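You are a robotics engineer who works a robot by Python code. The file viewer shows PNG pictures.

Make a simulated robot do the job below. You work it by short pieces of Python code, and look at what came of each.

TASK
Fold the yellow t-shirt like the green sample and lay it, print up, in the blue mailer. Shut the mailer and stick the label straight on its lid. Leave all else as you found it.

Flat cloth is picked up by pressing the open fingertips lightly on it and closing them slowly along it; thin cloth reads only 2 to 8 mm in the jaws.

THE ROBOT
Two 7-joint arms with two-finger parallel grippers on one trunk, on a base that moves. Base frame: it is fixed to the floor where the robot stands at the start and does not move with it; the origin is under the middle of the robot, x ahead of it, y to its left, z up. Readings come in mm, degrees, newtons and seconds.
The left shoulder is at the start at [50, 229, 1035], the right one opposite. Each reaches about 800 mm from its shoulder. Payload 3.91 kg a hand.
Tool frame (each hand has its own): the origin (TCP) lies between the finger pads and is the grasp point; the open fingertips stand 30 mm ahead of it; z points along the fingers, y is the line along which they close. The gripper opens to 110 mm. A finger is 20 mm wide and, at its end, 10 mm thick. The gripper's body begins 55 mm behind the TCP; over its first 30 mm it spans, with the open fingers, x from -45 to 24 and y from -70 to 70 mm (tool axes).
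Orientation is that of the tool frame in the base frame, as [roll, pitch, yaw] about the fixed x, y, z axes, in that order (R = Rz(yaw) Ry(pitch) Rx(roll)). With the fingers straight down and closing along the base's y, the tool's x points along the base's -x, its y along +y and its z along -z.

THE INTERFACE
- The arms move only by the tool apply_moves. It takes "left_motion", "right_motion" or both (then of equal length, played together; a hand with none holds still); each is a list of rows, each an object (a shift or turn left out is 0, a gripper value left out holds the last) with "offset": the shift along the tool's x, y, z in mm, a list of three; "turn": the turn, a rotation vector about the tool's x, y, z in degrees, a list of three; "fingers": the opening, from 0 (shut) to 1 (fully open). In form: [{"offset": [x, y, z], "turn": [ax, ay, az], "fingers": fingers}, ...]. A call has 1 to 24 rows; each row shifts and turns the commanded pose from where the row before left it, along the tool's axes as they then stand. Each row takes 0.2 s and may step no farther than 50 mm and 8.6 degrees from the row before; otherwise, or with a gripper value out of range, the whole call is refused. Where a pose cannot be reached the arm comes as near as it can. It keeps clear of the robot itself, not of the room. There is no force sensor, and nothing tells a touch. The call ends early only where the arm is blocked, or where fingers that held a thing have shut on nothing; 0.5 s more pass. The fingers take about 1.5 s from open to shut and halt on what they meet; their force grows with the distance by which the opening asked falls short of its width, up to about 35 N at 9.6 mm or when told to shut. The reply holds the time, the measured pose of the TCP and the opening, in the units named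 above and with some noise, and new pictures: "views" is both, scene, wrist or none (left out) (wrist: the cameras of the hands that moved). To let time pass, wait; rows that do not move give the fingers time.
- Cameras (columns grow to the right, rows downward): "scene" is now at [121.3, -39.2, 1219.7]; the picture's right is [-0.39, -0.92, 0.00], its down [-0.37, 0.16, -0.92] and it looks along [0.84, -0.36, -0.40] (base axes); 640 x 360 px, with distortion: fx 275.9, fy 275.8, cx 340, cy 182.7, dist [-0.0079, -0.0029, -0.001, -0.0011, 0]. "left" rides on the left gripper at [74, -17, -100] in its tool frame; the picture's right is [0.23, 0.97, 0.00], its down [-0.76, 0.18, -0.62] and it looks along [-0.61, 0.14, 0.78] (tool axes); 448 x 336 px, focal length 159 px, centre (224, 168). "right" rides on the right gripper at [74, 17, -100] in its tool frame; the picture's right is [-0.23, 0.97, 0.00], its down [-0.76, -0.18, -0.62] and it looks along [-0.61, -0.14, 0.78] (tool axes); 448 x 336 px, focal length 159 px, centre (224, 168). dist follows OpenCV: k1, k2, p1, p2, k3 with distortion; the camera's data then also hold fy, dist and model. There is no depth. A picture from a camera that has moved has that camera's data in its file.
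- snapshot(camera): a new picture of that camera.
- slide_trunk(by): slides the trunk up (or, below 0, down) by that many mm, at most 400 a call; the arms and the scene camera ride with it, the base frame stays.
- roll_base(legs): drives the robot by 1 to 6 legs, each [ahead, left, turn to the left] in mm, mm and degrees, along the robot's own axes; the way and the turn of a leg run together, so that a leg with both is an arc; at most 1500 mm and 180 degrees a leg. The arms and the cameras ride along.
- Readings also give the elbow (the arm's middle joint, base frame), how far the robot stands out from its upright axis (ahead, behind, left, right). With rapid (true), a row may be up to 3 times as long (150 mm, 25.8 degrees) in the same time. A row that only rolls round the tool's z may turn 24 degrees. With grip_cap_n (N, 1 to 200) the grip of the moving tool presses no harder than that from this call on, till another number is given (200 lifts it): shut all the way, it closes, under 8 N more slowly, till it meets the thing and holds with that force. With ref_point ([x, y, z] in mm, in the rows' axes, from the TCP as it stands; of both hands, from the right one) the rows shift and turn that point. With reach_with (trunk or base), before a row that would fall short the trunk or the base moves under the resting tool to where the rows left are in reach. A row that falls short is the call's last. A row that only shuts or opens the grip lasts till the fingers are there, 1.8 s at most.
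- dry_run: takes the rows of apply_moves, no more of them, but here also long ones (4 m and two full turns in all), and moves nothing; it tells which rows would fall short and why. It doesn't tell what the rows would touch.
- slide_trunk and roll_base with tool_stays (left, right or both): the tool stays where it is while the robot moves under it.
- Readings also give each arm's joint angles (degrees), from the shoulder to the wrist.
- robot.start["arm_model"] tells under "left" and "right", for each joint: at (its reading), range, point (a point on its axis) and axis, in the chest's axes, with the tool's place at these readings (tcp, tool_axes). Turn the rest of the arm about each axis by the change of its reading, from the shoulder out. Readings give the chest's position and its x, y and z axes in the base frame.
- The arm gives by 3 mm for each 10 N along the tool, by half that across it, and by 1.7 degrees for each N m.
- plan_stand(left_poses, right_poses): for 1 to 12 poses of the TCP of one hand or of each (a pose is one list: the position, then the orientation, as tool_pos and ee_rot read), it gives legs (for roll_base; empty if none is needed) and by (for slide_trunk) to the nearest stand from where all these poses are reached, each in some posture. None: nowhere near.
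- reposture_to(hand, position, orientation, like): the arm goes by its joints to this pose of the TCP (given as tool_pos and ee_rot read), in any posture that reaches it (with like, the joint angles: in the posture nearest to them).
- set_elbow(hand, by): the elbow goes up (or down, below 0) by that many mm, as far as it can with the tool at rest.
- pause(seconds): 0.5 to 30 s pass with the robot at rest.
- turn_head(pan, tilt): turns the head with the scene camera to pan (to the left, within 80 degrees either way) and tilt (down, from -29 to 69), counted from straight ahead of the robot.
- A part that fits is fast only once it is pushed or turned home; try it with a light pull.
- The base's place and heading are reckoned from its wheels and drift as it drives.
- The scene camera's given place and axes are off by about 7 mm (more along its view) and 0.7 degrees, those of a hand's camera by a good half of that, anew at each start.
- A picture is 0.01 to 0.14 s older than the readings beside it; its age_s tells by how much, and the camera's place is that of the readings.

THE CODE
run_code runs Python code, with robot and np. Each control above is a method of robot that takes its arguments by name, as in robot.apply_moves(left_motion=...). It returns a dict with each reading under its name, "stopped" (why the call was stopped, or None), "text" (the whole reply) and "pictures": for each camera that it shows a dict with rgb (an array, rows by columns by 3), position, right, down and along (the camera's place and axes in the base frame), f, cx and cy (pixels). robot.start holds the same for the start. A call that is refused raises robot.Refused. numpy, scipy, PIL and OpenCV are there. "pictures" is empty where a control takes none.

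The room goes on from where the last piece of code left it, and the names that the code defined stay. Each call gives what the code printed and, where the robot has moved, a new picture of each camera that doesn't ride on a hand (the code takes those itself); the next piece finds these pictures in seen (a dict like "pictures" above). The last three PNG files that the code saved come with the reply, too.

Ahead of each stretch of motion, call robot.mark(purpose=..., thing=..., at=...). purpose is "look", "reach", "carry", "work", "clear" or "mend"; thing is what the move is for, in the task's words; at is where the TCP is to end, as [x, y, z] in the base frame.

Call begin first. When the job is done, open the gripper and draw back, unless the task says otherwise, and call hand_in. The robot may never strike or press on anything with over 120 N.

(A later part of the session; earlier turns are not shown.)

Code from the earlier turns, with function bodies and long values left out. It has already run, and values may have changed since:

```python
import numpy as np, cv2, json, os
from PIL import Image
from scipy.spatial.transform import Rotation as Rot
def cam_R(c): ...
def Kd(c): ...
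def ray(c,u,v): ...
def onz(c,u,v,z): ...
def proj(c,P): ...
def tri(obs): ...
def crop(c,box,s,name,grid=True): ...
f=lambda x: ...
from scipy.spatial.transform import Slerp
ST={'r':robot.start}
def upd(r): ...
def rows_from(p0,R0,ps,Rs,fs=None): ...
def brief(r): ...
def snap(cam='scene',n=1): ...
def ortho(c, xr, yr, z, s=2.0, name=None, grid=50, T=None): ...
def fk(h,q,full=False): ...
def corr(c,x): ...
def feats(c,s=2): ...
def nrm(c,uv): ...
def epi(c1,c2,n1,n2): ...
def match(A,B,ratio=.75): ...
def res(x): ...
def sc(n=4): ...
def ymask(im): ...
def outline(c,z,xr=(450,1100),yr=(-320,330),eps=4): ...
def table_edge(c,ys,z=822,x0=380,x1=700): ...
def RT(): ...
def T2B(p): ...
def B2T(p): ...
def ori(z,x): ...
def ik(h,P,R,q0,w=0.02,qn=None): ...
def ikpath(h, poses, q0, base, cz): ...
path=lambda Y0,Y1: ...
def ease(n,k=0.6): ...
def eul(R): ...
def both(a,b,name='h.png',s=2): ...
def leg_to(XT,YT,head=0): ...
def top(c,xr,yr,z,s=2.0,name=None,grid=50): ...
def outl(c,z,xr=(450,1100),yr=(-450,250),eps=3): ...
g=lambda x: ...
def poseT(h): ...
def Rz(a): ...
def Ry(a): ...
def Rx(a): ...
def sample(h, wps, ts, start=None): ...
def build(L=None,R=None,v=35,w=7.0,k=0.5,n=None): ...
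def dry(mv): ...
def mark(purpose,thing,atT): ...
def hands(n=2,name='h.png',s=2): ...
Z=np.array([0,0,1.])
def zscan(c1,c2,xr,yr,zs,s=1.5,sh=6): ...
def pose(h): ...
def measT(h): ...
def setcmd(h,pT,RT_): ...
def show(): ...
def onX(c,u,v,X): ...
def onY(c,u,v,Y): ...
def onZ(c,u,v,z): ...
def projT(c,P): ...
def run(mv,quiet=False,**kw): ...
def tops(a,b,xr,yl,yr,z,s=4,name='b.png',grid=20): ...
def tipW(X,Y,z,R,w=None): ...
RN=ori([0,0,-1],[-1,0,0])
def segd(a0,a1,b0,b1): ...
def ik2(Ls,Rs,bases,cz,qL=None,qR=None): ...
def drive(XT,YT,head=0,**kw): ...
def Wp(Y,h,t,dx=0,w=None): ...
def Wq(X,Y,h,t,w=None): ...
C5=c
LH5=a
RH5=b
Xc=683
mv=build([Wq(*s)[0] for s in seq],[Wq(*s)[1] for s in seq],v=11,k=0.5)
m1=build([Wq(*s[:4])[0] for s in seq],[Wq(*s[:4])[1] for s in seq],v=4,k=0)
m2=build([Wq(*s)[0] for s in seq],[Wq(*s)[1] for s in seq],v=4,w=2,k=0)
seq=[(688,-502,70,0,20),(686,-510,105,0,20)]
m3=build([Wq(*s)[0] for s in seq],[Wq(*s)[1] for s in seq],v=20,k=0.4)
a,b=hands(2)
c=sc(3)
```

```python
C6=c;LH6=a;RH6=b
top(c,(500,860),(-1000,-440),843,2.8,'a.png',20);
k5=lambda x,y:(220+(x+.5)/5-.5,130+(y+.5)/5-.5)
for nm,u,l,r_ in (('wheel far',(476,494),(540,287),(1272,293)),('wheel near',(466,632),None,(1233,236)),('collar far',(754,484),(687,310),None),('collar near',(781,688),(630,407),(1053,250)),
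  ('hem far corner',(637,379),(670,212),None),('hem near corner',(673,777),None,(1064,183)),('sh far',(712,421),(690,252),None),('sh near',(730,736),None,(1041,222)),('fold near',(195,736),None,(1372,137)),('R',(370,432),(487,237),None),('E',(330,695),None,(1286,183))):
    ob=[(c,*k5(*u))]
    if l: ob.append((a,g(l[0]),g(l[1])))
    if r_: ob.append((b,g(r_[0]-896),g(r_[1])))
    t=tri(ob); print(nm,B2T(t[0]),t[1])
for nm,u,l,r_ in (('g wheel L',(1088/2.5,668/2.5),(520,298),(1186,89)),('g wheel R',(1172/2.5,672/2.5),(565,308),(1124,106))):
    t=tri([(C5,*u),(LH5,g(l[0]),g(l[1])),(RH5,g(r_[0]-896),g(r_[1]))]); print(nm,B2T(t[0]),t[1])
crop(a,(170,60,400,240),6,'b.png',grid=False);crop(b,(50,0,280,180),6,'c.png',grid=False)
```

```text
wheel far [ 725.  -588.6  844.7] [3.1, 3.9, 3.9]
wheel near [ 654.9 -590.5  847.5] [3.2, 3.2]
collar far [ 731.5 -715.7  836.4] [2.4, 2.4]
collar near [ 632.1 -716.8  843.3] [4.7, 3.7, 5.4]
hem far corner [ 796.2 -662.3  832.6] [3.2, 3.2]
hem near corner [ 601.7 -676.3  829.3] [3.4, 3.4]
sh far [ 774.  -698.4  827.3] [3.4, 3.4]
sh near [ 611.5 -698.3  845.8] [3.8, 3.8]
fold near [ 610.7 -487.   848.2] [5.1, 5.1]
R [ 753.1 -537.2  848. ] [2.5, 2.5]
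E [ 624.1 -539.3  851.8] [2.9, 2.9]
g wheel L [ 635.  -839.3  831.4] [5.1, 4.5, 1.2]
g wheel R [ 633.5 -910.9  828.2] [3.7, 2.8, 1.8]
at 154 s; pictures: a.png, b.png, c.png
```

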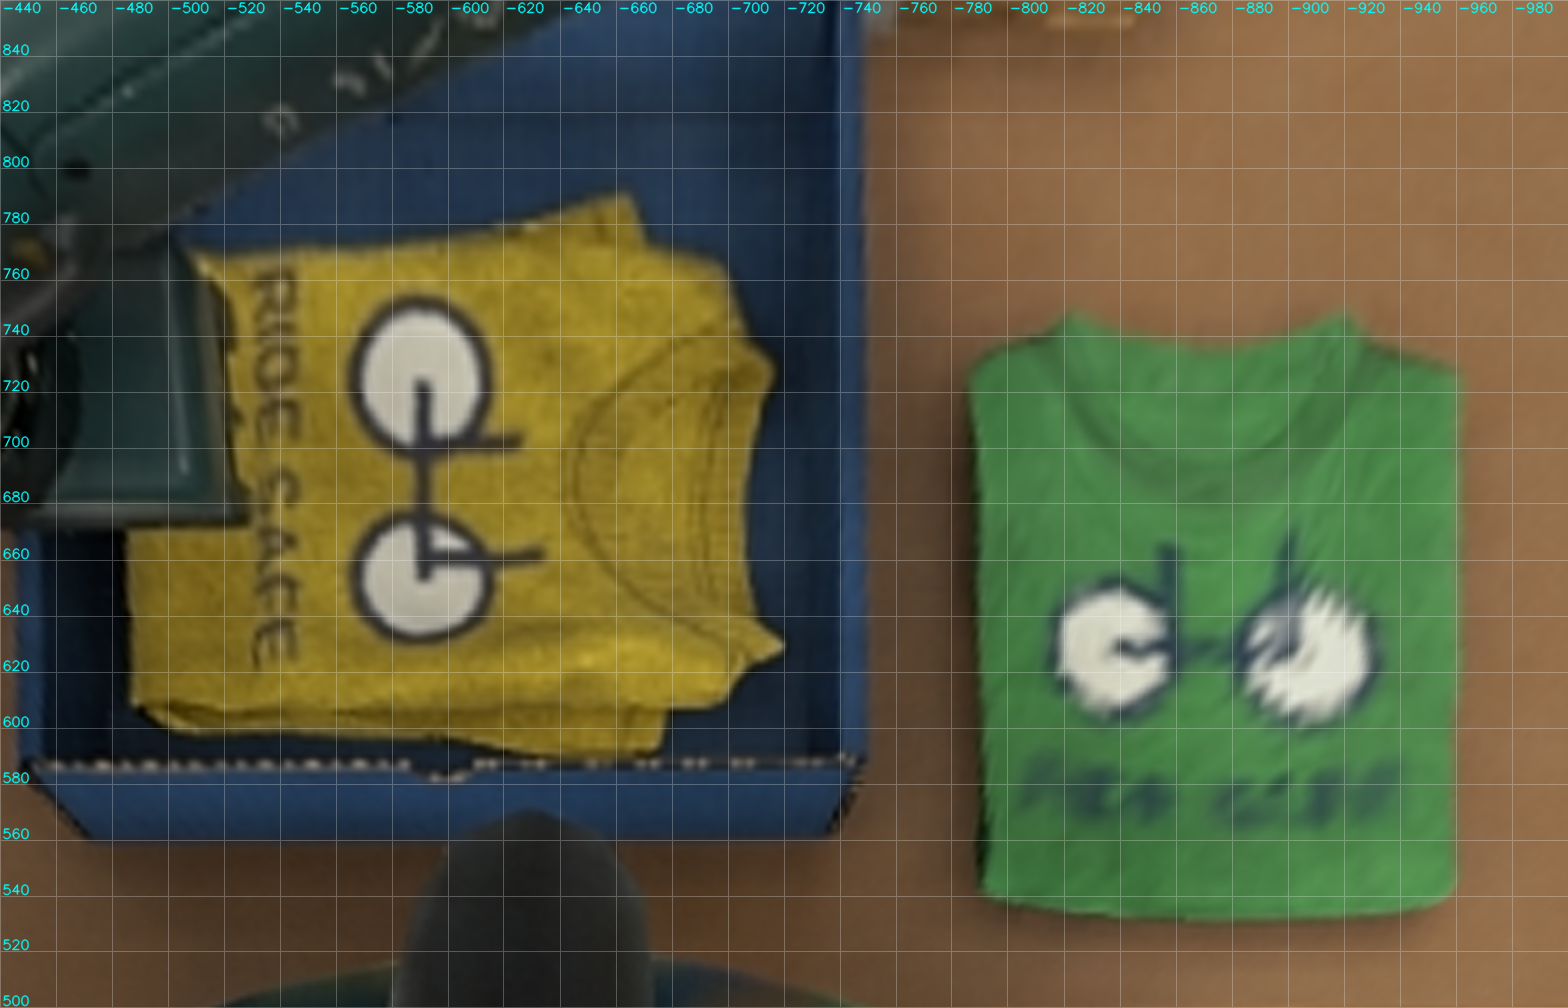

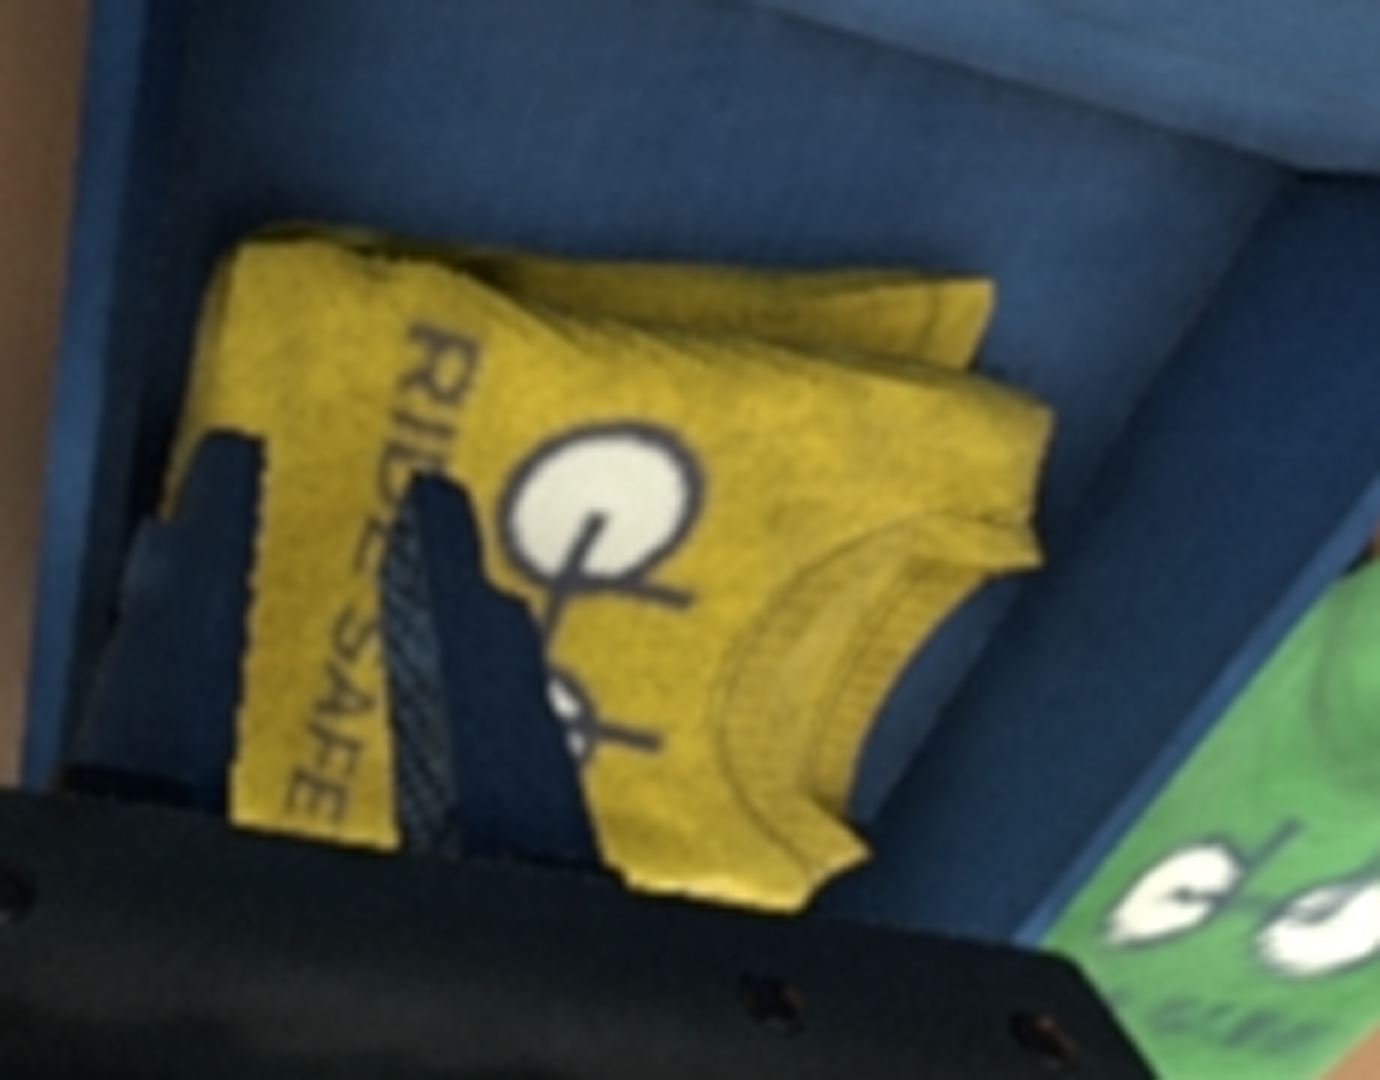

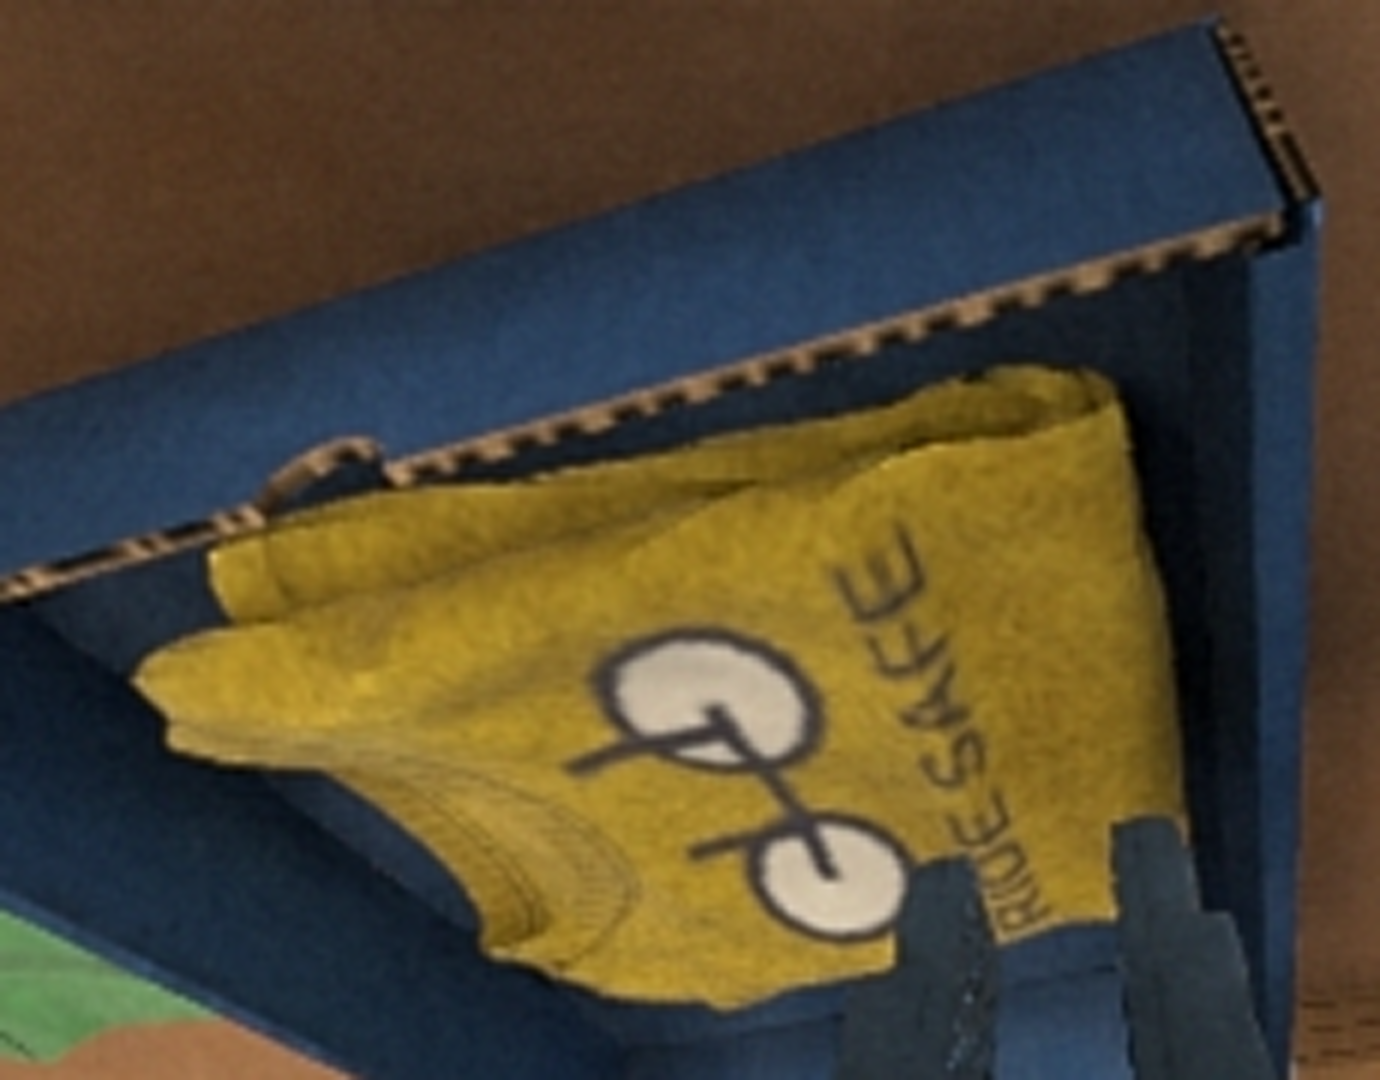

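```python
def planeX(c,X,yr,zr,s,name,grid=20):
    return ortho(c,zr,yr,X,s,name,grid,T=lambda P:T2B(np.c_[P[:,2],P[:,1],P[:,0]]))
planeX(C5,838,(-820,-380),(860,1240),2.2,'t1.png');planeX(C6,838,(-820,-380),(860,1240),2.2,'t2.png')
im=np.hstack([np.array(Image.open('t1.png')),np.array(Image.open('t2.png'))]);os.remove('t1.png');os.remove('t2.png');Image.fromarray(im).save('b.png')
BASE=(250.8,-648.7)
def wingpose(side,th,z=1050,rt=27,tilt=15,camup=True,w=None,Xh=838,Yc=None):
    sg=1 if side=='left' else -1; Yc=Yc if Yc is not None else(-476.5 if sg>0 else -727.5)
    Rr_=Rz(sg*th); out=np.array([0,sg,0.]); t=np.radians(tilt)
    zax=-out*np.cos(t)-Z*np.sin(t); R=Rr_*ori(zax,Z if camup else -Z)
    tip=np.array([Xh,Yc,z])+Rr_.apply(out)*rt
    return tipW(*tip,R,w)
def flappose(th,Y=-695,r=35,tilt=20,w=None,Xh=838,zh=1147,camout=True):
    t=np.radians(tilt); Rr_=Ry(-th); R=Rr_*ori([0,np.cos(t),-np.sin(t)],Z if camout else -Z)
    tip=np.array([Xh,Y,zh])+Rr_.apply(Z)*r
    return tipW(*tip,R,w)
qL=ST['r']['left_joint angles'];qR=ST['r']['right_joint angles']
for cu in(True,False):
    print('camup',cu); ikpath('left',[wingpose('left',t,camup=cu)[:2] for t in(0,30,60,90,115,140)],[80,40,-95,50,-60,70,0 if cu else 120],BASE,1214)
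for co in(True,False):
    print('camout',co); ikpath('right',[flappose(t,camout=co)[:2] for t in(0,45,90,140)],[90,30,-90,50,-10,90,-60 if co else 100],BASE,1214)
for cu in(True,False):
    print('camup',cu); ikpath('right',[wingpose('right',t,camup=cu)[:2] for t in(0,30,60,90,115,140)],[80,40,-95,50,-60,70,0 if cu else -120],BASE,1214)
```

```text
camup True
left [ 838. -421. 1058.] q [ 68.  39. -62.  46. -37.  86. -92.] err 0.0 elbow [ 538. -239. 1127.]
left [ 810. -428. 1058.] q [ 56.  62. -63.  91. -37.  35. -75.] err 0.0 elbow [ 441. -155. 1131.]
left [ 790. -449. 1058.] q [ 73.  67. -91. 117.  -3. -21. -96.] err 0.0 elbow [ 432. -141. 1173.]
left [ 782. -476. 1058.] q [ 68.  50. -88. 124.  -5. -74. -90.] err 0.0 elbow [ 499. -194. 1135.]
left [ 787. -500. 1058.] q [  65.   30.  -83.  112.   -7. -106.  -89.] err 0.0 elbow [ 556. -284. 1100.]
left [ 802. -519. 1058.] q [  47.    4.  -55.   89.  -41. -115. -107.] err 0.0 elbow [ 536. -416. 1011.]
camup False
left [ 838. -421. 1058.] q [ 71.  40. -70.  46. -30.  85.  86.] err 0.0 elbow [ 539. -235. 1138.]
left [ 810. -428. 1058.] q [ 62.  63. -72.  91. -29.  34. 101.] err 0.0 elbow [ 444. -152. 1146.]
left [ 790. -449. 1058.] q [ 74.  67. -92. 117.  -3. -21.  85.] err 0.0 elbow [ 432. -141. 1175.]
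left [ 782. -476. 1058.] q [ 69.  50. -88. 124.  -5. -74.  90.] err 0.0 elbow [ 500. -194. 1137.]
left [ 787. -500. 1058.] q [  65.   30.  -83.  112.   -7. -106.   92.] err 0.0 elbow [ 556. -284. 1100.]
left [ 802. -519. 1058.] q [  47.    4.  -55.   89.  -41. -115.   73.] err 0.0 elbow [ 536. -416. 1011.]
camout True
right [ 838. -723. 1192.] q [ 94.  34. -88.  64. -24.  64. -74.] err 0.0 elbow [  569. -1033.  1232.]
right [ 806. -723. 1179.] q [  83.   46.  -78.   90.  -38.   39. -106.] err 0.0 elbow [  527. -1089.  1190.]
right [ 793. -723. 1147.] q [  53.   44.  -50.   97.  -48.   32. -153.] err 0.0 elbow [  495. -1081.  1083.]
right [ 809. -723. 1112.] q [  31.   19.  -16.  100.  -90.   49. -172.] err 67.1 elbow [ 467. -973.  970.]
camout False
right [ 838. -723. 1192.] q [ 96.  34. -92.  64. -20.  63. 104.] err 0.0 elbow [  568. -1033.  1241.]
right [ 806. -723. 1179.] q [ 86.  47. -82.  90. -34.  38.  71.] err 0.0 elbow [  527. -1090.  1200.]
right [ 793. -723. 1147.] q [ 58.  46. -58.  97. -39.  29.  21.] err 0.0 elbow [  498. -1091.  1103.]
right [ 809. -723. 1112.] q [ 40.  29. -35.  81. -37.  50. -45.] err 0.0 elbow [  494. -1016.  1014.]
camup True
right [ 838. -783. 1058.] q [ 65.  34. -60.  57. -41.  74. -85.] err 0.0 elbow [  546. -1038.  1111.]
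right [ 810. -776. 1058.] q [ 62.  54. -72.  97. -51.  23. -59.] err 0.0 elbow [  479. -1116.  1127.]
right [ 790. -755. 1058.] q [ 79.  52. -98. 118.  -5. -37. -90.] err 0.0 elbow [  502. -1111.  1173.]
right [ 782. -728. 1058.] q [ 74.  32. -94. 118.  -3. -86. -87.] err 0.0 elbow [  563. -1025.  1136.]
right [ 787. -704. 1058.] q [  70.   12.  -88.  100.   -4. -112.  -85.] err 0.0 elbow [ 589. -925. 1110.]
right [ 802. -685. 1058.] q [  50.  -12.  -56.   71.  -45. -115. -103.] err 0.0 elbow [ 537. -795. 1030.]
camup False
right [ 838. -783. 1058.] q [  99.   30. -138.   57. -153.  -70. -116.] err 0.0 elbow [  576. -1019.  1244.]
right [ 810. -776. 1058.] q [ 101.   50. -125.   97. -141.  -19. -131.] err 0.0 elbow [  510. -1105.  1242.]
right [ 790. -755. 1058.] q [  39.   44.  -50.  118. -164.   40. -137.] err 0.1 elbow [  457. -1084.  1042.]
right [ 782. -728. 1058.] q [ 112.   15. -135.  118. -164.   81.  -47.] err 0.1 elbow [ 587. -945. 1314.]
right [ 787. -704. 1058.] q [ 107.    0. -127.  100. -140.   99.  -46.] err 0.0 elbow [ 601. -863. 1291.]
right [ 802. -685. 1058.] q [ 100.  -13. -125.   71. -124.  110.  -49.] err 0.0 elbow [ 597. -792. 1253.]
at 154 s; pictures: b.png
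```

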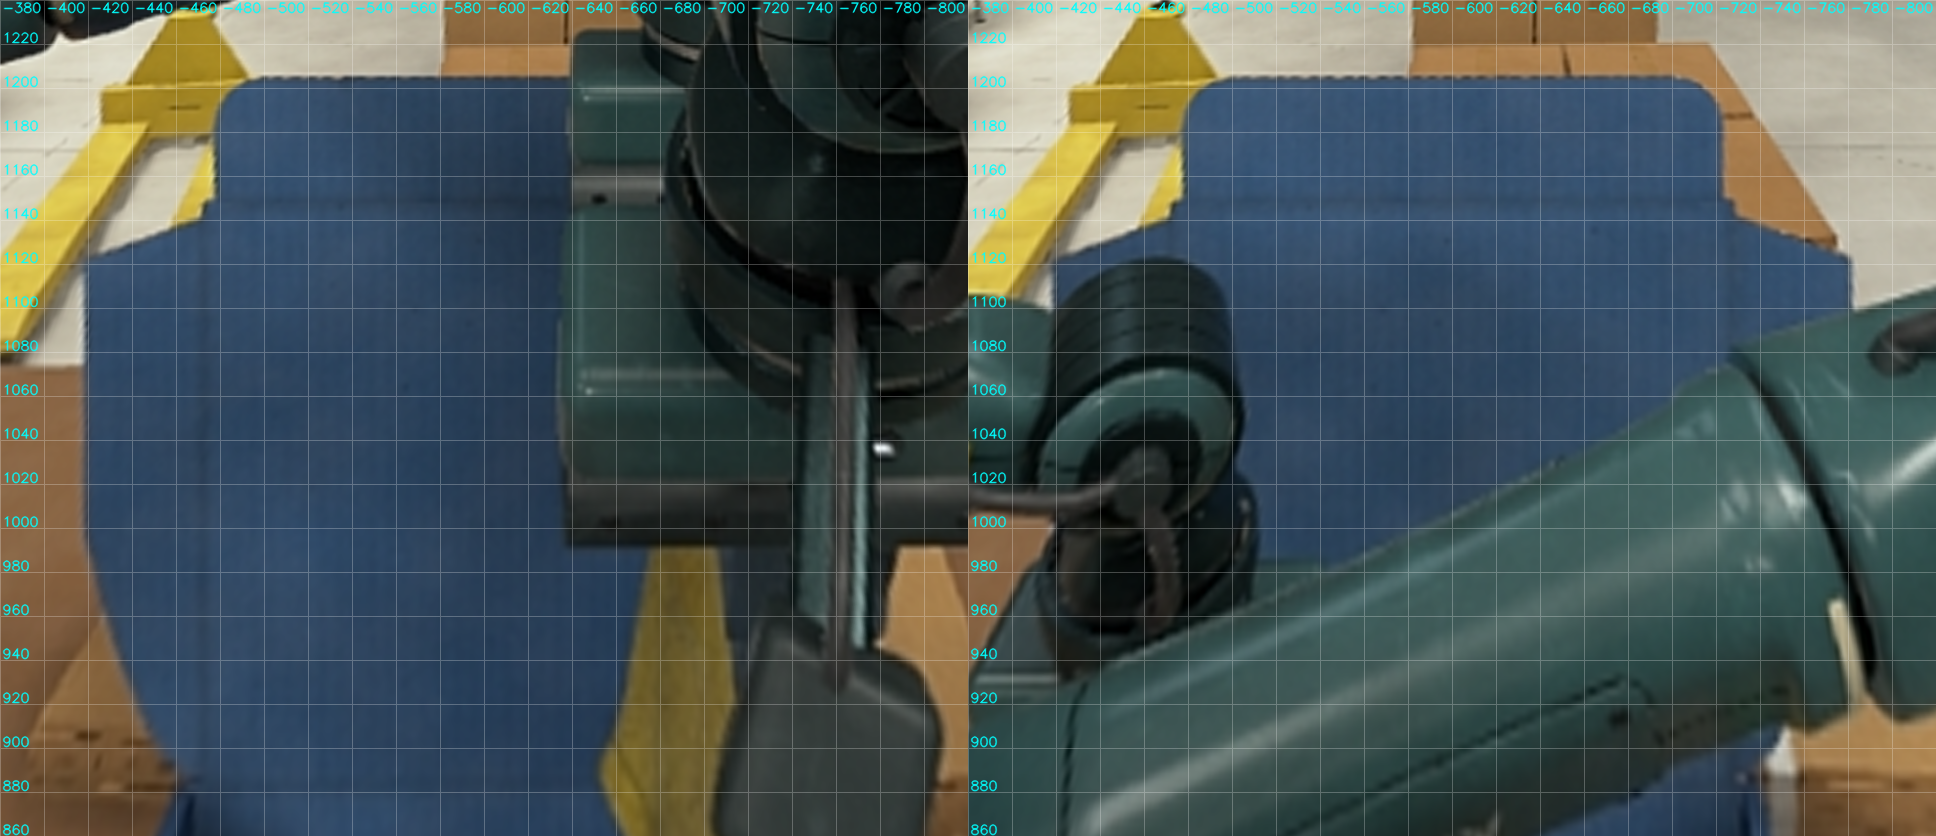

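```python
from scipy.spatial import cKDTree
def boxpts(x,y,z,s=8):
    ax=[np.linspace(a[0],a[1],max(2,int(np.ceil((a[1]-a[0])/s))+1)) for a in(x,y,z)]
    G=np.stack(np.meshgrid(*ax,indexing='ij'),-1); m=np.zeros(G.shape[:3],bool); m[[0,-1]]=1;m[:,[0,-1]]=1;m[:,:,[0,-1]]=1
    return G[m]
def handpts(h,w):
    sg=-1 if h=='left' else 1
    fing=np.vstack([boxpts((-10,10),sorted((s*w/2,s*(w/2+10))),(5,30),5) for s in(1,-1)]+[boxpts((-10,10),sorted((s*w/2,s*(w/2+16))),(-55,5),5) for s in(1,-1)])
    body=boxpts((-45,24),(-72,72),(-120,-55))
    t=np.linspace(0,2*np.pi,30); wr=np.array([[50*np.cos(a),50*np.sin(a),z] for a in t for z in np.arange(-240,-119,10)])
    cam=boxpts((62,108),(sg*17-22,sg*17+22),(-135,-88))
    return {'fing':fing,'body':body,'wrist':wr,'cam':cam}
BX={'Xh':838.,'zh':885.,'YL':-473.,'YR':-727.,'L':264.}
def lidpts(phi=90,wl=0,wr=0,fl=0,s=4):
    # lid frame: a along the lid from the hinge, n = inward normal (toward the box when shut)
    p=np.radians(phi); A=np.array([-np.cos(p),0,np.sin(p)]);N=np.array([-np.sin(p),0,-np.cos(p)]);Yv=np.array([0,1.,0]);O=np.array([BX['Xh'],0,BX['zh']])
    out={}
    aa,yy=np.meshgrid(np.arange(0,BX['L']+1,s),np.arange(BX['YR'],BX['YL']+1,s)); out['lid']=O+aa.reshape(-1,1)*A+yy.reshape(-1,1)*Yv
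    for nm,th,sg,Y in(('wingL',wl,1,BX['YL']),('wingR',wr,-1,BX['YR'])):
        aa,dd=np.meshgrid(np.arange(0,257,s),np.r_[np.arange(0,54,s),54]);aa=aa.ravel();dd=dd.ravel()
        ok=(dd<=np.interp(aa,[0,20,55,110,238,256],[5,20,39,54,54,0])+.1); t=np.radians(th)
        out[nm]=O+Y*Yv+aa[ok,None]*A+dd[ok,None]*(sg*Yv*np.cos(t)+N*np.sin(t))
    dd,yy=np.meshgrid(np.arange(0,57,s),np.arange(BX['YR']+4,BX['YL']-4,s)); t=np.radians(fl)
    out['flap']=O+BX['L']*A+yy.reshape(-1,1)*Yv+dd.reshape(-1,1)*(A*np.cos(t)+N*np.sin(t))
    return out
def envpts(**kw):
    e=lidpts(**kw)
    e['walls']=np.vstack([boxpts((568,840),(-471,-462),(822,885),4),boxpts((568,840),(-742,-733),(822,885),4),boxpts((568,571),(-742,-462),(822,885),4),boxpts((837,840),(-742,-462),(822,885),4)])
    e['stack']=boxpts((888,1250),(-870,-348),(822,858),10); e['sample']=boxpts((535,755),(-968,-788),(822,842),10)
    return {k:cKDTree(v) for k,v in e.items()}
def clear(mv,env,lim=25,start=None):
    res={};pts={}
    for k,rows_ in mv.items():
        h=k[:-7];p,R=(start or {}).get(h) or poseT(h);w=ST['r'][h+'_width'];pts[h]=[]
        for i,row in enumerate(rows_):
            p=p+R.apply(row.get('offset',[0,0,0]));R=R*Rot.from_rotvec(row.get('turn',[0,0,0]),degrees=True);w=row.get('fingers',w/110)*110
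            allp=[]
            for pn,P in handpts(h,w).items():
                Q=R.apply(P)+p;allp.append(Q[::3])
                ds={en:t.query(Q)[0].min() for en,t in env.items()}; ds['table']=Q[:,2].min()-822
                for en,d_ in ds.items():
                    if d_<lim and d_<res.get((h,pn,en),(1e9,))[0]: res[(h,pn,en)]=(round(float(d_)),i)
            pts[h].append(np.vstack(allp))
    if len(pts)==2: res['hands']=min((round(float(cKDTree(A).query(B)[0].min())),i) for i,(A,B) in enumerate(zip(pts['left'],pts['right'])))
    print('clear:',res)
E0=envpts()
def wingpose(side,th,z=1050,rt=27,tilt=15,camup=True,w=None,Xh=None,Yc=None):
    sg=1 if side=='left' else -1; Yc=Yc if Yc is not None else(BX['YL'] if sg>0 else BX['YR']); Xh=Xh or BX['Xh']
    Rr_=Rz(sg*th); out=np.array([0,sg,0.]); t=np.radians(tilt)
    zax=-out*np.cos(t)-Z*np.sin(t); R=Rr_*ori(zax,Z if camup else -Z)
    tip=np.array([Xh,Yc,z])+Rr_.apply(out)*rt
    return tipW(*tip,R,w)
WL0=wingpose('left',0,rt=95,camup=False,w=24,tilt=22)
R_l=poseT('left')[1]; sl=Slerp([0,1],Rot.concatenate([R_l,WL0[1]]))
RN_=Ry(-24)*RN
Lw=[tipW(735,-440,960,sl(.12),22),tipW(745,-360,1000,sl(.45),24),tipW(800,-345,1035,sl(.8),24),WL0]
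Rw=[tipW(640,-570,935,RN_,26),tipW(735,-640,930,RN_,30),tipW(805,-648,900,RN_,30),tipW(816,-648,860,RN_,30)]
mv=build(Lw,Rw,v=30,w=7.5,k=0.3); clear(mv,E0,40); dry(mv)
```

```text
clear: {('left', 'cam', 'lid'): (8, 0), ('left', 'cam', 'wingL'): (3, 2), ('left', 'cam', 'flap'): (38, 1), ('left', 'body', 'wingL'): (39, 6), ('left', 'fing', 'wingL'): (39, 18), ('right', 'fing', 'lid'): (15, 16), ('right', 'body', 'lid'): (16, 18), ('right', 'fing', 'walls'): (12, 18), ('right', 'body', 'wingR'): (17, 17), ('right', 'wrist', 'lid'): (38, 18), ('right', 'fing', 'table'): (34, 18), 'hands': (37, 0)}
19 rows: every row is in reach
at 154 s; pictures: scene
```

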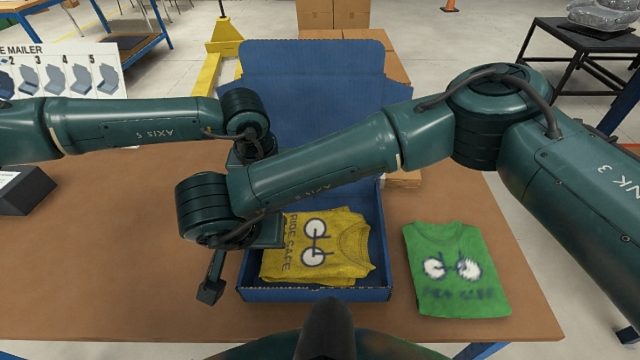

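```python
Lw=[tipW(718,-435,960,sl(.1),22),tipW(730,-355,1000,sl(.45),24),tipW(795,-340,1035,sl(.8),24),WL0]
Rw=[tipW(636,-580,935,RN_,26),tipW(735,-640,930,RN_,30),tipW(805,-646,895,RN_,30),tipW(816,-646,837,RN_,30)]
mv=build(Lw,Rw,v=30,w=7.5,k=0.5); clear(mv,E0,30)
mark('reach','yellow t-shirt (hem corner)',Rw[-1][0])
run(mv); a,b=hands(2)
```

```text
clear: {('left', 'cam', 'lid'): (13, 0), ('left', 'cam', 'wingL'): (14, 0), ('right', 'fing', 'lid'): (19, 17), ('right', 'fing', 'walls'): (12, 21), ('right', 'body', 'lid'): (15, 21), ('right', 'body', 'wingR'): (18, 21), ('right', 'fing', 'table'): (11, 21), ('right', 'body', 'walls'): (25, 21), 'hands': (29, 1)}
22 rows
t 158.7 stopped None chestz 1213.2
  left [ 837.2 -350.  1061.5] z [0.0, -0.93, -0.38] x [0.0, 0.38, -0.93] w 23.0 q [79, 40, -82, 33, -28, 94, 81] elb [ 545. -233. 1169.] err [-0.8  0.2  0.3] 0.2
  right [ 803.3 -645.3  863.9] z [0.41, -0.0, -0.91] x [-0.91, 0.0, -0.41] w 30.8 q [82, 6, -113, 72, -117, 58, -99] elb [ 605. -891. 1164.] err [-0.5  0.7 -0.5] 0.3
at 159 s; pictures: scene, h.png
```

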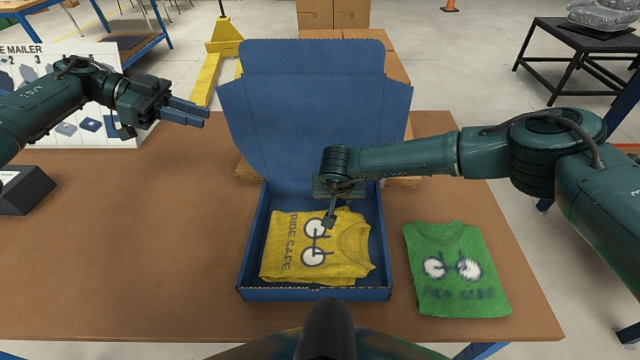

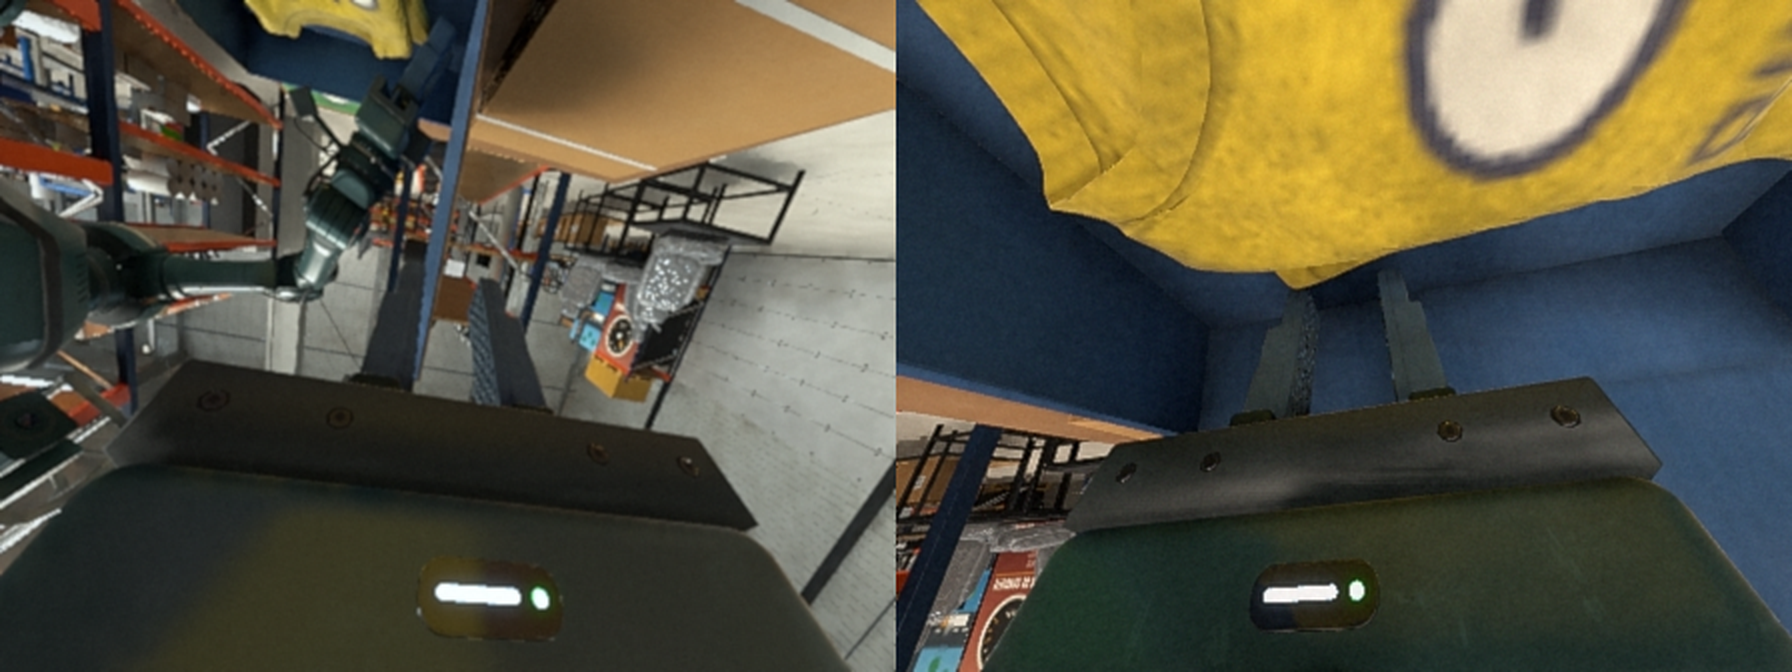

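```python
mark('work','yellow t-shirt (hem corner)',tipW(789,-641,835,RN_)[0])
mv=build(None,[tipW(808,-642,835,RN_),tipW(789,-640,835,RN_)],v=5,k=0.3); run(mv,quiet=True)
mark('clear','yellow t-shirt',[770,-740,990])
mv=build(None,[tipW(797,-642,845,RN_),tipW(795,-655,905,RN_),tipW(780,-730,965,Rx(15)*RN_,26)],v=25,k=0.4); clear(mv,E0,20); run(mv)
a,b=hands(2); c=sc(4); top(c,(500,860),(-1000,-440),843,2.8,'a.png',20);
```

```text
clear: {('right', 'fing', 'table'): (19, 0)}
9 rows
t 162.9 stopped None chestz 1213.2
  left [ 837.2 -350.1 1061.2] z [0.0, -0.93, -0.38] x [0.0, 0.38, -0.93] w 23.0 q [79, 40, -82, 33, -28, 95, 81] elb [ 545. -233. 1169.] err [-0.8  0.1 -0. ] 0.2
  right [ 767.9 -736.7  991.7] z [0.41, 0.24, -0.88] x [-0.91, 0.1, -0.39] w 26.9 q [94, 36, -105, 104, -110, 56, -102] elb [  560. -1044.  1226.] err [0.1 0.4 0.2] 0.2
at 163 s; pictures: scene, h.png, a.png
```

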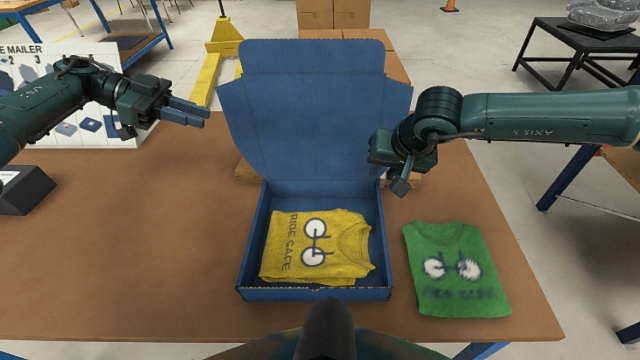

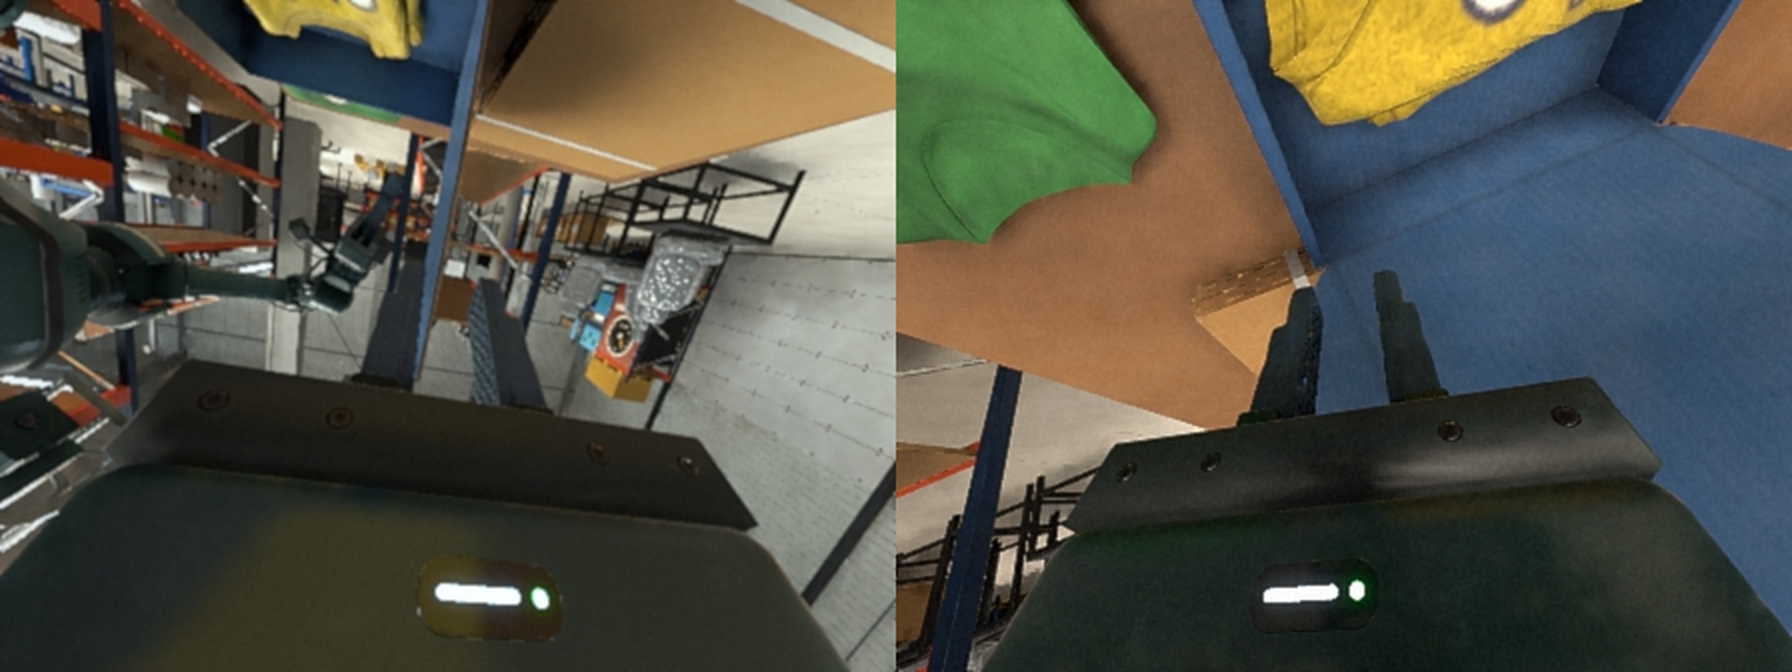

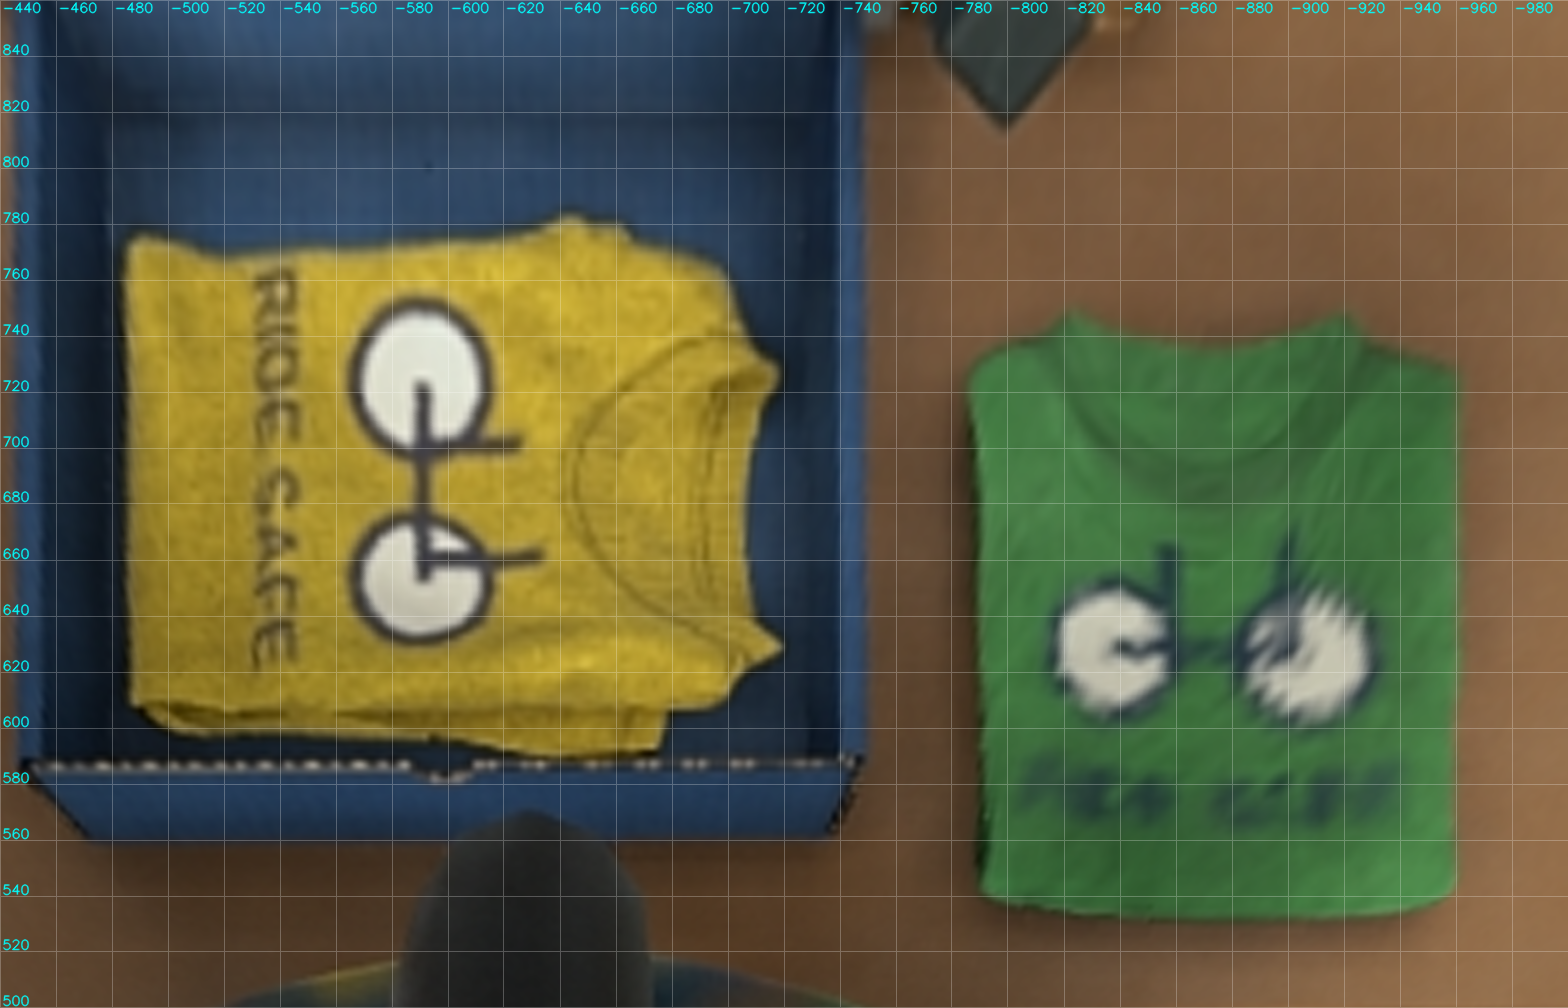

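```python
def flappose(th,Y=-690,r=33,tilt=20,w=None,Xh=838,zh=1149):
    t=np.radians(tilt); Rr_=Ry(-th); R=Rr_*ori([0,np.cos(t),-np.sin(t)],-Z)
    tip=np.array([Xh,Y,zh])+Rr_.apply(Z)*r
    return tipW(*tip,R,w)
F0=flappose(0,Y=-752,r=52,w=24)
R_r=poseT('right')[1]; print(np.degrees((R_r.inv()*F0[1]).magnitude()))
sl=Slerp([0,1],Rot.concatenate([R_r,F0[1]]))
Rw=[tipW(770,-780,1050,sl(.35),24),tipW(800,-790,1160,sl(.75),24),F0]
mv=build(None,Rw,v=30,w=7.5,k=0.3); clear(mv,E0,40); dry(mv)
ikpath('right',[w[:2] for w in Rw]+[flappose(t)[:2] for t in(0,45,90,120,150)],ST['r']['right_joint angles'],BASE,1214)
```

```text
94.09534170883639
clear: {('right', 'fing', 'wingR'): (34, 8), ('right', 'fing', 'flap'): (29, 14)}
15 rows: right hand would fall short: row 8, 9, 10, 11, 12, 13, 14, 15 (row 8: joint 7 at its end (1 is at the shoulder); short by 23.0 mm and 7.0 degrees; another posture of the arm reaches the last pose; with reach_with the robot looks for a place from which the rows are in reach)
right [ 757. -797. 1071.] q [  92.   59.  -94.  112.  -91.   42. -152.] err 0.0 elbow [  478. -1132.  1218.]
right [ 793. -816. 1174.] q [  68.   54.  -49.  108.  -90.   57. -172.] err 72.3 elbow [  487. -1118.  1152.]
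right [ 838. -780. 1211.] q [ 117.   32. -133.   61. -163.  -71.  -95.] err 0.0 elbow [  549. -1028.  1324.]
right [ 838. -718. 1192.] q [ 116.   25. -135.   64. -158.  -63.  -98.] err 0.0 elbow [ 564. -998. 1328.]
right [ 807. -718. 1180.] q [ 115.   41. -126.   90. -159.  -35. -147.] err 0.0 elbow [  528. -1067.  1309.]
right [ 795. -718. 1149.] q [ 111.   45. -119.   97. -164.  -23. -172.] err 66.7 elbow [  520. -1085.  1288.]
right [ 801. -718. 1127.] q [ 125.   37. -132.  102. -164.   -9. -172.] err 151.7 elbow [  519. -1053.  1349.]
right [ 816. -718. 1112.] q [ 138.    4. -146.  114. -164.   45. -172.] err 218.9 elbow [ 520. -890. 1434.]
at 163 s; pictures: scene
```

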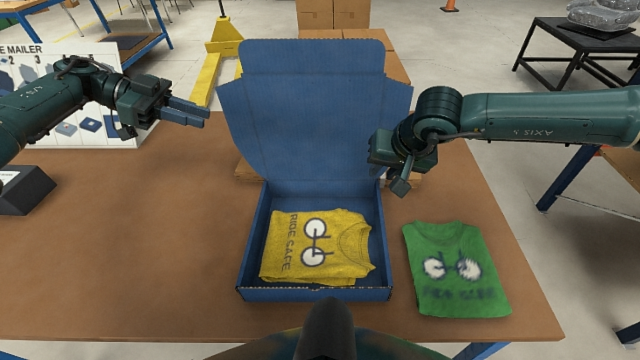

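```python
def flappose(th,Y=-511,r=33,tilt=20,w=None,Xh=838,zh=1149):
    t=np.radians(tilt); Rr_=Ry(-th); R=Rr_*ori([0,-np.cos(t),-np.sin(t)],-Z)
    tip=np.array([Xh,Y,zh])+Rr_.apply(Z)*r
    return tipW(*tip,R,w)
F0=flappose(0,Y=-452,r=52,w=24)
WR0=wingpose('right',0,rt=85,camup=True,w=24,tilt=20)
sl=Slerp([0,1],Rot.concatenate([R_r,WR0[1]]))
Lw=[tipW(838,-385,1140,poseT('left')[1],24),F0]
Rw=[tipW(785,-805,1020,sl(.55),24),WR0]
mv=build(Lw,Rw,v=30,w=7.5,k=0.3); clear(mv,E0,40); dry(mv)
ikpath('left',[w[:2] for w in Lw]+[flappose(t)[:2] for t in(0,45,90,120,150)],ST['r']['left_joint angles'],BASE,1214)
ikpath('right',[w[:2] for w in Rw]+[wingpose('right',t,tilt=20)[:2] for t in(0,30,60,90,115,140)],ST['r']['right_joint angles'],BASE,1214)
```

```text
clear: {('left', 'fing', 'wingL'): (36, 6), ('left', 'fing', 'flap'): (27, 17), ('right', 'body', 'lid'): (28, 2), ('right', 'body', 'wingR'): (6, 5), ('right', 'fing', 'wingR'): (24, 14), 'hands': (322, 0)}
18 rows: every row is in reach
left [ 838. -357. 1151.] q [ 88.  43. -83.  39. -27.  95.  91.] err 0.0 elbow [ 541. -222. 1209.]
left [ 838. -424. 1211.] q [ 93.  43. -82.  51. -26.  86. 101.] err 0.0 elbow [ 542. -224. 1230.]
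left [ 838. -483. 1192.] q [ 91.  41. -83.  59. -26.  76. 103.] err 0.0 elbow [ 548. -232. 1221.]
left [ 807. -483. 1180.] q [ 79.  55. -71.  86. -33.  51.  67.] err 0.0 elbow [ 492. -177. 1183.]
left [ 795. -483. 1149.] q [ 53.  55. -49.  93. -31.  42.  14.] err 0.0 elbow [ 461. -176. 1108.]
left [ 801. -483. 1127.] q [ 41.  45. -36.  86. -30.  50. -23.] err 0.0 elbow [ 462. -210. 1052.]
left [ 816. -483. 1112.] q [ 41.  33. -29.  70. -31.  67. -57.] err 0.0 elbow [ 488. -257. 1027.]
right [ 785. -825. 1043.] q [  83.   47.  -84.   80.  -59.   70. -107.] err 0.0 elbow [  524. -1092.  1188.]
right [ 838. -840. 1060.] q [ 74.  40. -75.  54. -32.  77. -89.] err 0.0 elbow [  542. -1063.  1150.]
right [ 838. -782. 1060.] q [ 74.  37. -76.  59. -33.  69. -86.] err 0.0 elbow [  551. -1048.  1146.]
right [ 810. -775. 1060.] q [ 80.  55. -92.  97. -42.  19. -60.] err 0.0 elbow [  494. -1119.  1179.]
right [ 790. -755. 1060.] q [  95.   49. -114.  118.    2.  -37.  -84.] err 0.0 elbow [  516. -1101.  1226.]
right [ 783. -727. 1060.] q [  89.   30. -107.  118.   10.  -84.  -77.] err 0.0 elbow [  579. -1016.  1204.]
right [ 788. -704. 1060.] q [  88.   11. -104.  101.   22. -108.  -67.] err 0.0 elbow [ 608. -919. 1199.]
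right [ 803. -685. 1060.] q [  93.   -7. -111.   72.   44. -115.  -56.] err 0.0 elbow [ 606. -821. 1222.]
at 163 s; pictures: scene
```

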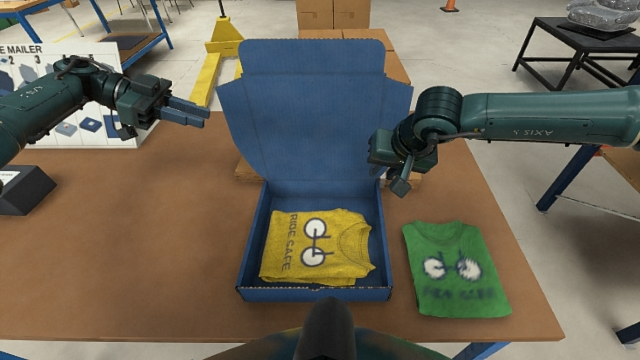

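```python
Rw=[tipW(765,-820,1015,sl(.5),24),WR0]
mv=build(Lw,Rw,v=30,w=7.5,k=0.3); clear(mv,E0,40)
mark('reach','blue mailer (tuck flap)',flappose(0)[0])
run(mv); a,b=hands(3); c=sc(3); LH7,RH7,C7=a,b,c
def overlay(cam,P,col=(255,0,0),s=3,im=None):
    big=cv2.resize(cam['rgb'],None,fx=s,fy=s,interpolation=cv2.INTER_CUBIC) if im is None else im
    B_=T2B(P); ok=(B_-cam['position'])@np.array(cam['along'])>10
    for u,v in proj(cam,B_[ok]):
        if 0<=u<cam['rgb'].shape[1] and 0<=v<cam['rgb'].shape[0]: cv2.circle(big,(int((u+.5)*s),int((v+.5)*s)),1,col,-1)
    return big
def edges(phi=90,wl=0,wr=0,fl=0):
    p=np.radians(phi); A=np.array([-np.cos(p),0,np.sin(p)]);N=np.array([-np.sin(p),0,-np.cos(p)]);Yv=np.array([0,1.,0]);O=np.array([BX['Xh'],0,BX['zh']]);P=[]
    def poly(pts):
        for a_,b_ in zip(pts[:-1],pts[1:]):
            n=max(2,int(np.linalg.norm(b_-a_)/6)); P.extend(a_+(b_-a_)*t for t in np.linspace(0,1,n))
    poly([O+BX['YL']*Yv,O+BX['YL']*Yv+BX['L']*A,O+BX['YR']*Yv+BX['L']*A,O+BX['YR']*Yv,O+BX['YL']*Yv])
    for th,sg,Y in((wl,1,BX['YL']),(wr,-1,BX['YR'])):
        t=np.radians(th);D=sg*Yv*np.cos(t)+N*np.sin(t); poly([O+Y*Yv+a_*A+d_*D for a_,d_ in zip([0,20,55,110,238,256],[5,20,39,54,54,0])])
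    t=np.radians(fl);D=A*np.cos(t)+N*np.sin(t); poly([O+BX['L']*A+y*Yv+d_*D for y,d_ in zip([-478,-478,-484,-498,-703,-717,-723,-723],[0,36,50,56,56,50,36,0])])
    return np.array(P)
Image.fromarray(np.hstack([overlay(a,edges(),s=2),overlay(b,edges(),s=2)])).save('b.png')
```

```text
clear: {('left', 'fing', 'wingL'): (36, 5), ('left', 'fing', 'flap'): (27, 17), ('right', 'body', 'lid'): (35, 2), ('right', 'body', 'wingR'): (17, 4), ('right', 'fing', 'wingR'): (26, 15), 'hands': (325, 0)}
18 rows
t 167.0 stopped None chestz 1215.0
  left [ 837.5 -424.6 1211.3] z [0.0, -0.94, -0.35] x [0.0, 0.35, -0.94] w 23.0 q [93, 42, -82, 50, -26, 86, 101] elb [ 541. -224. 1231.] err [-0.5 -0.8  0. ] 0.2
  right [ 838.6 -839.6 1060.1] z [-0.0, 0.94, -0.34] x [-0.0, 0.34, 0.94] w 23.9 q [78, 40, -84, 52, -25, 77, -93] elb [  544. -1059.  1165.] err [ 0.6  0.6 -0.2] 0.1
at 167 s; pictures: scene, h.png, b.png
```

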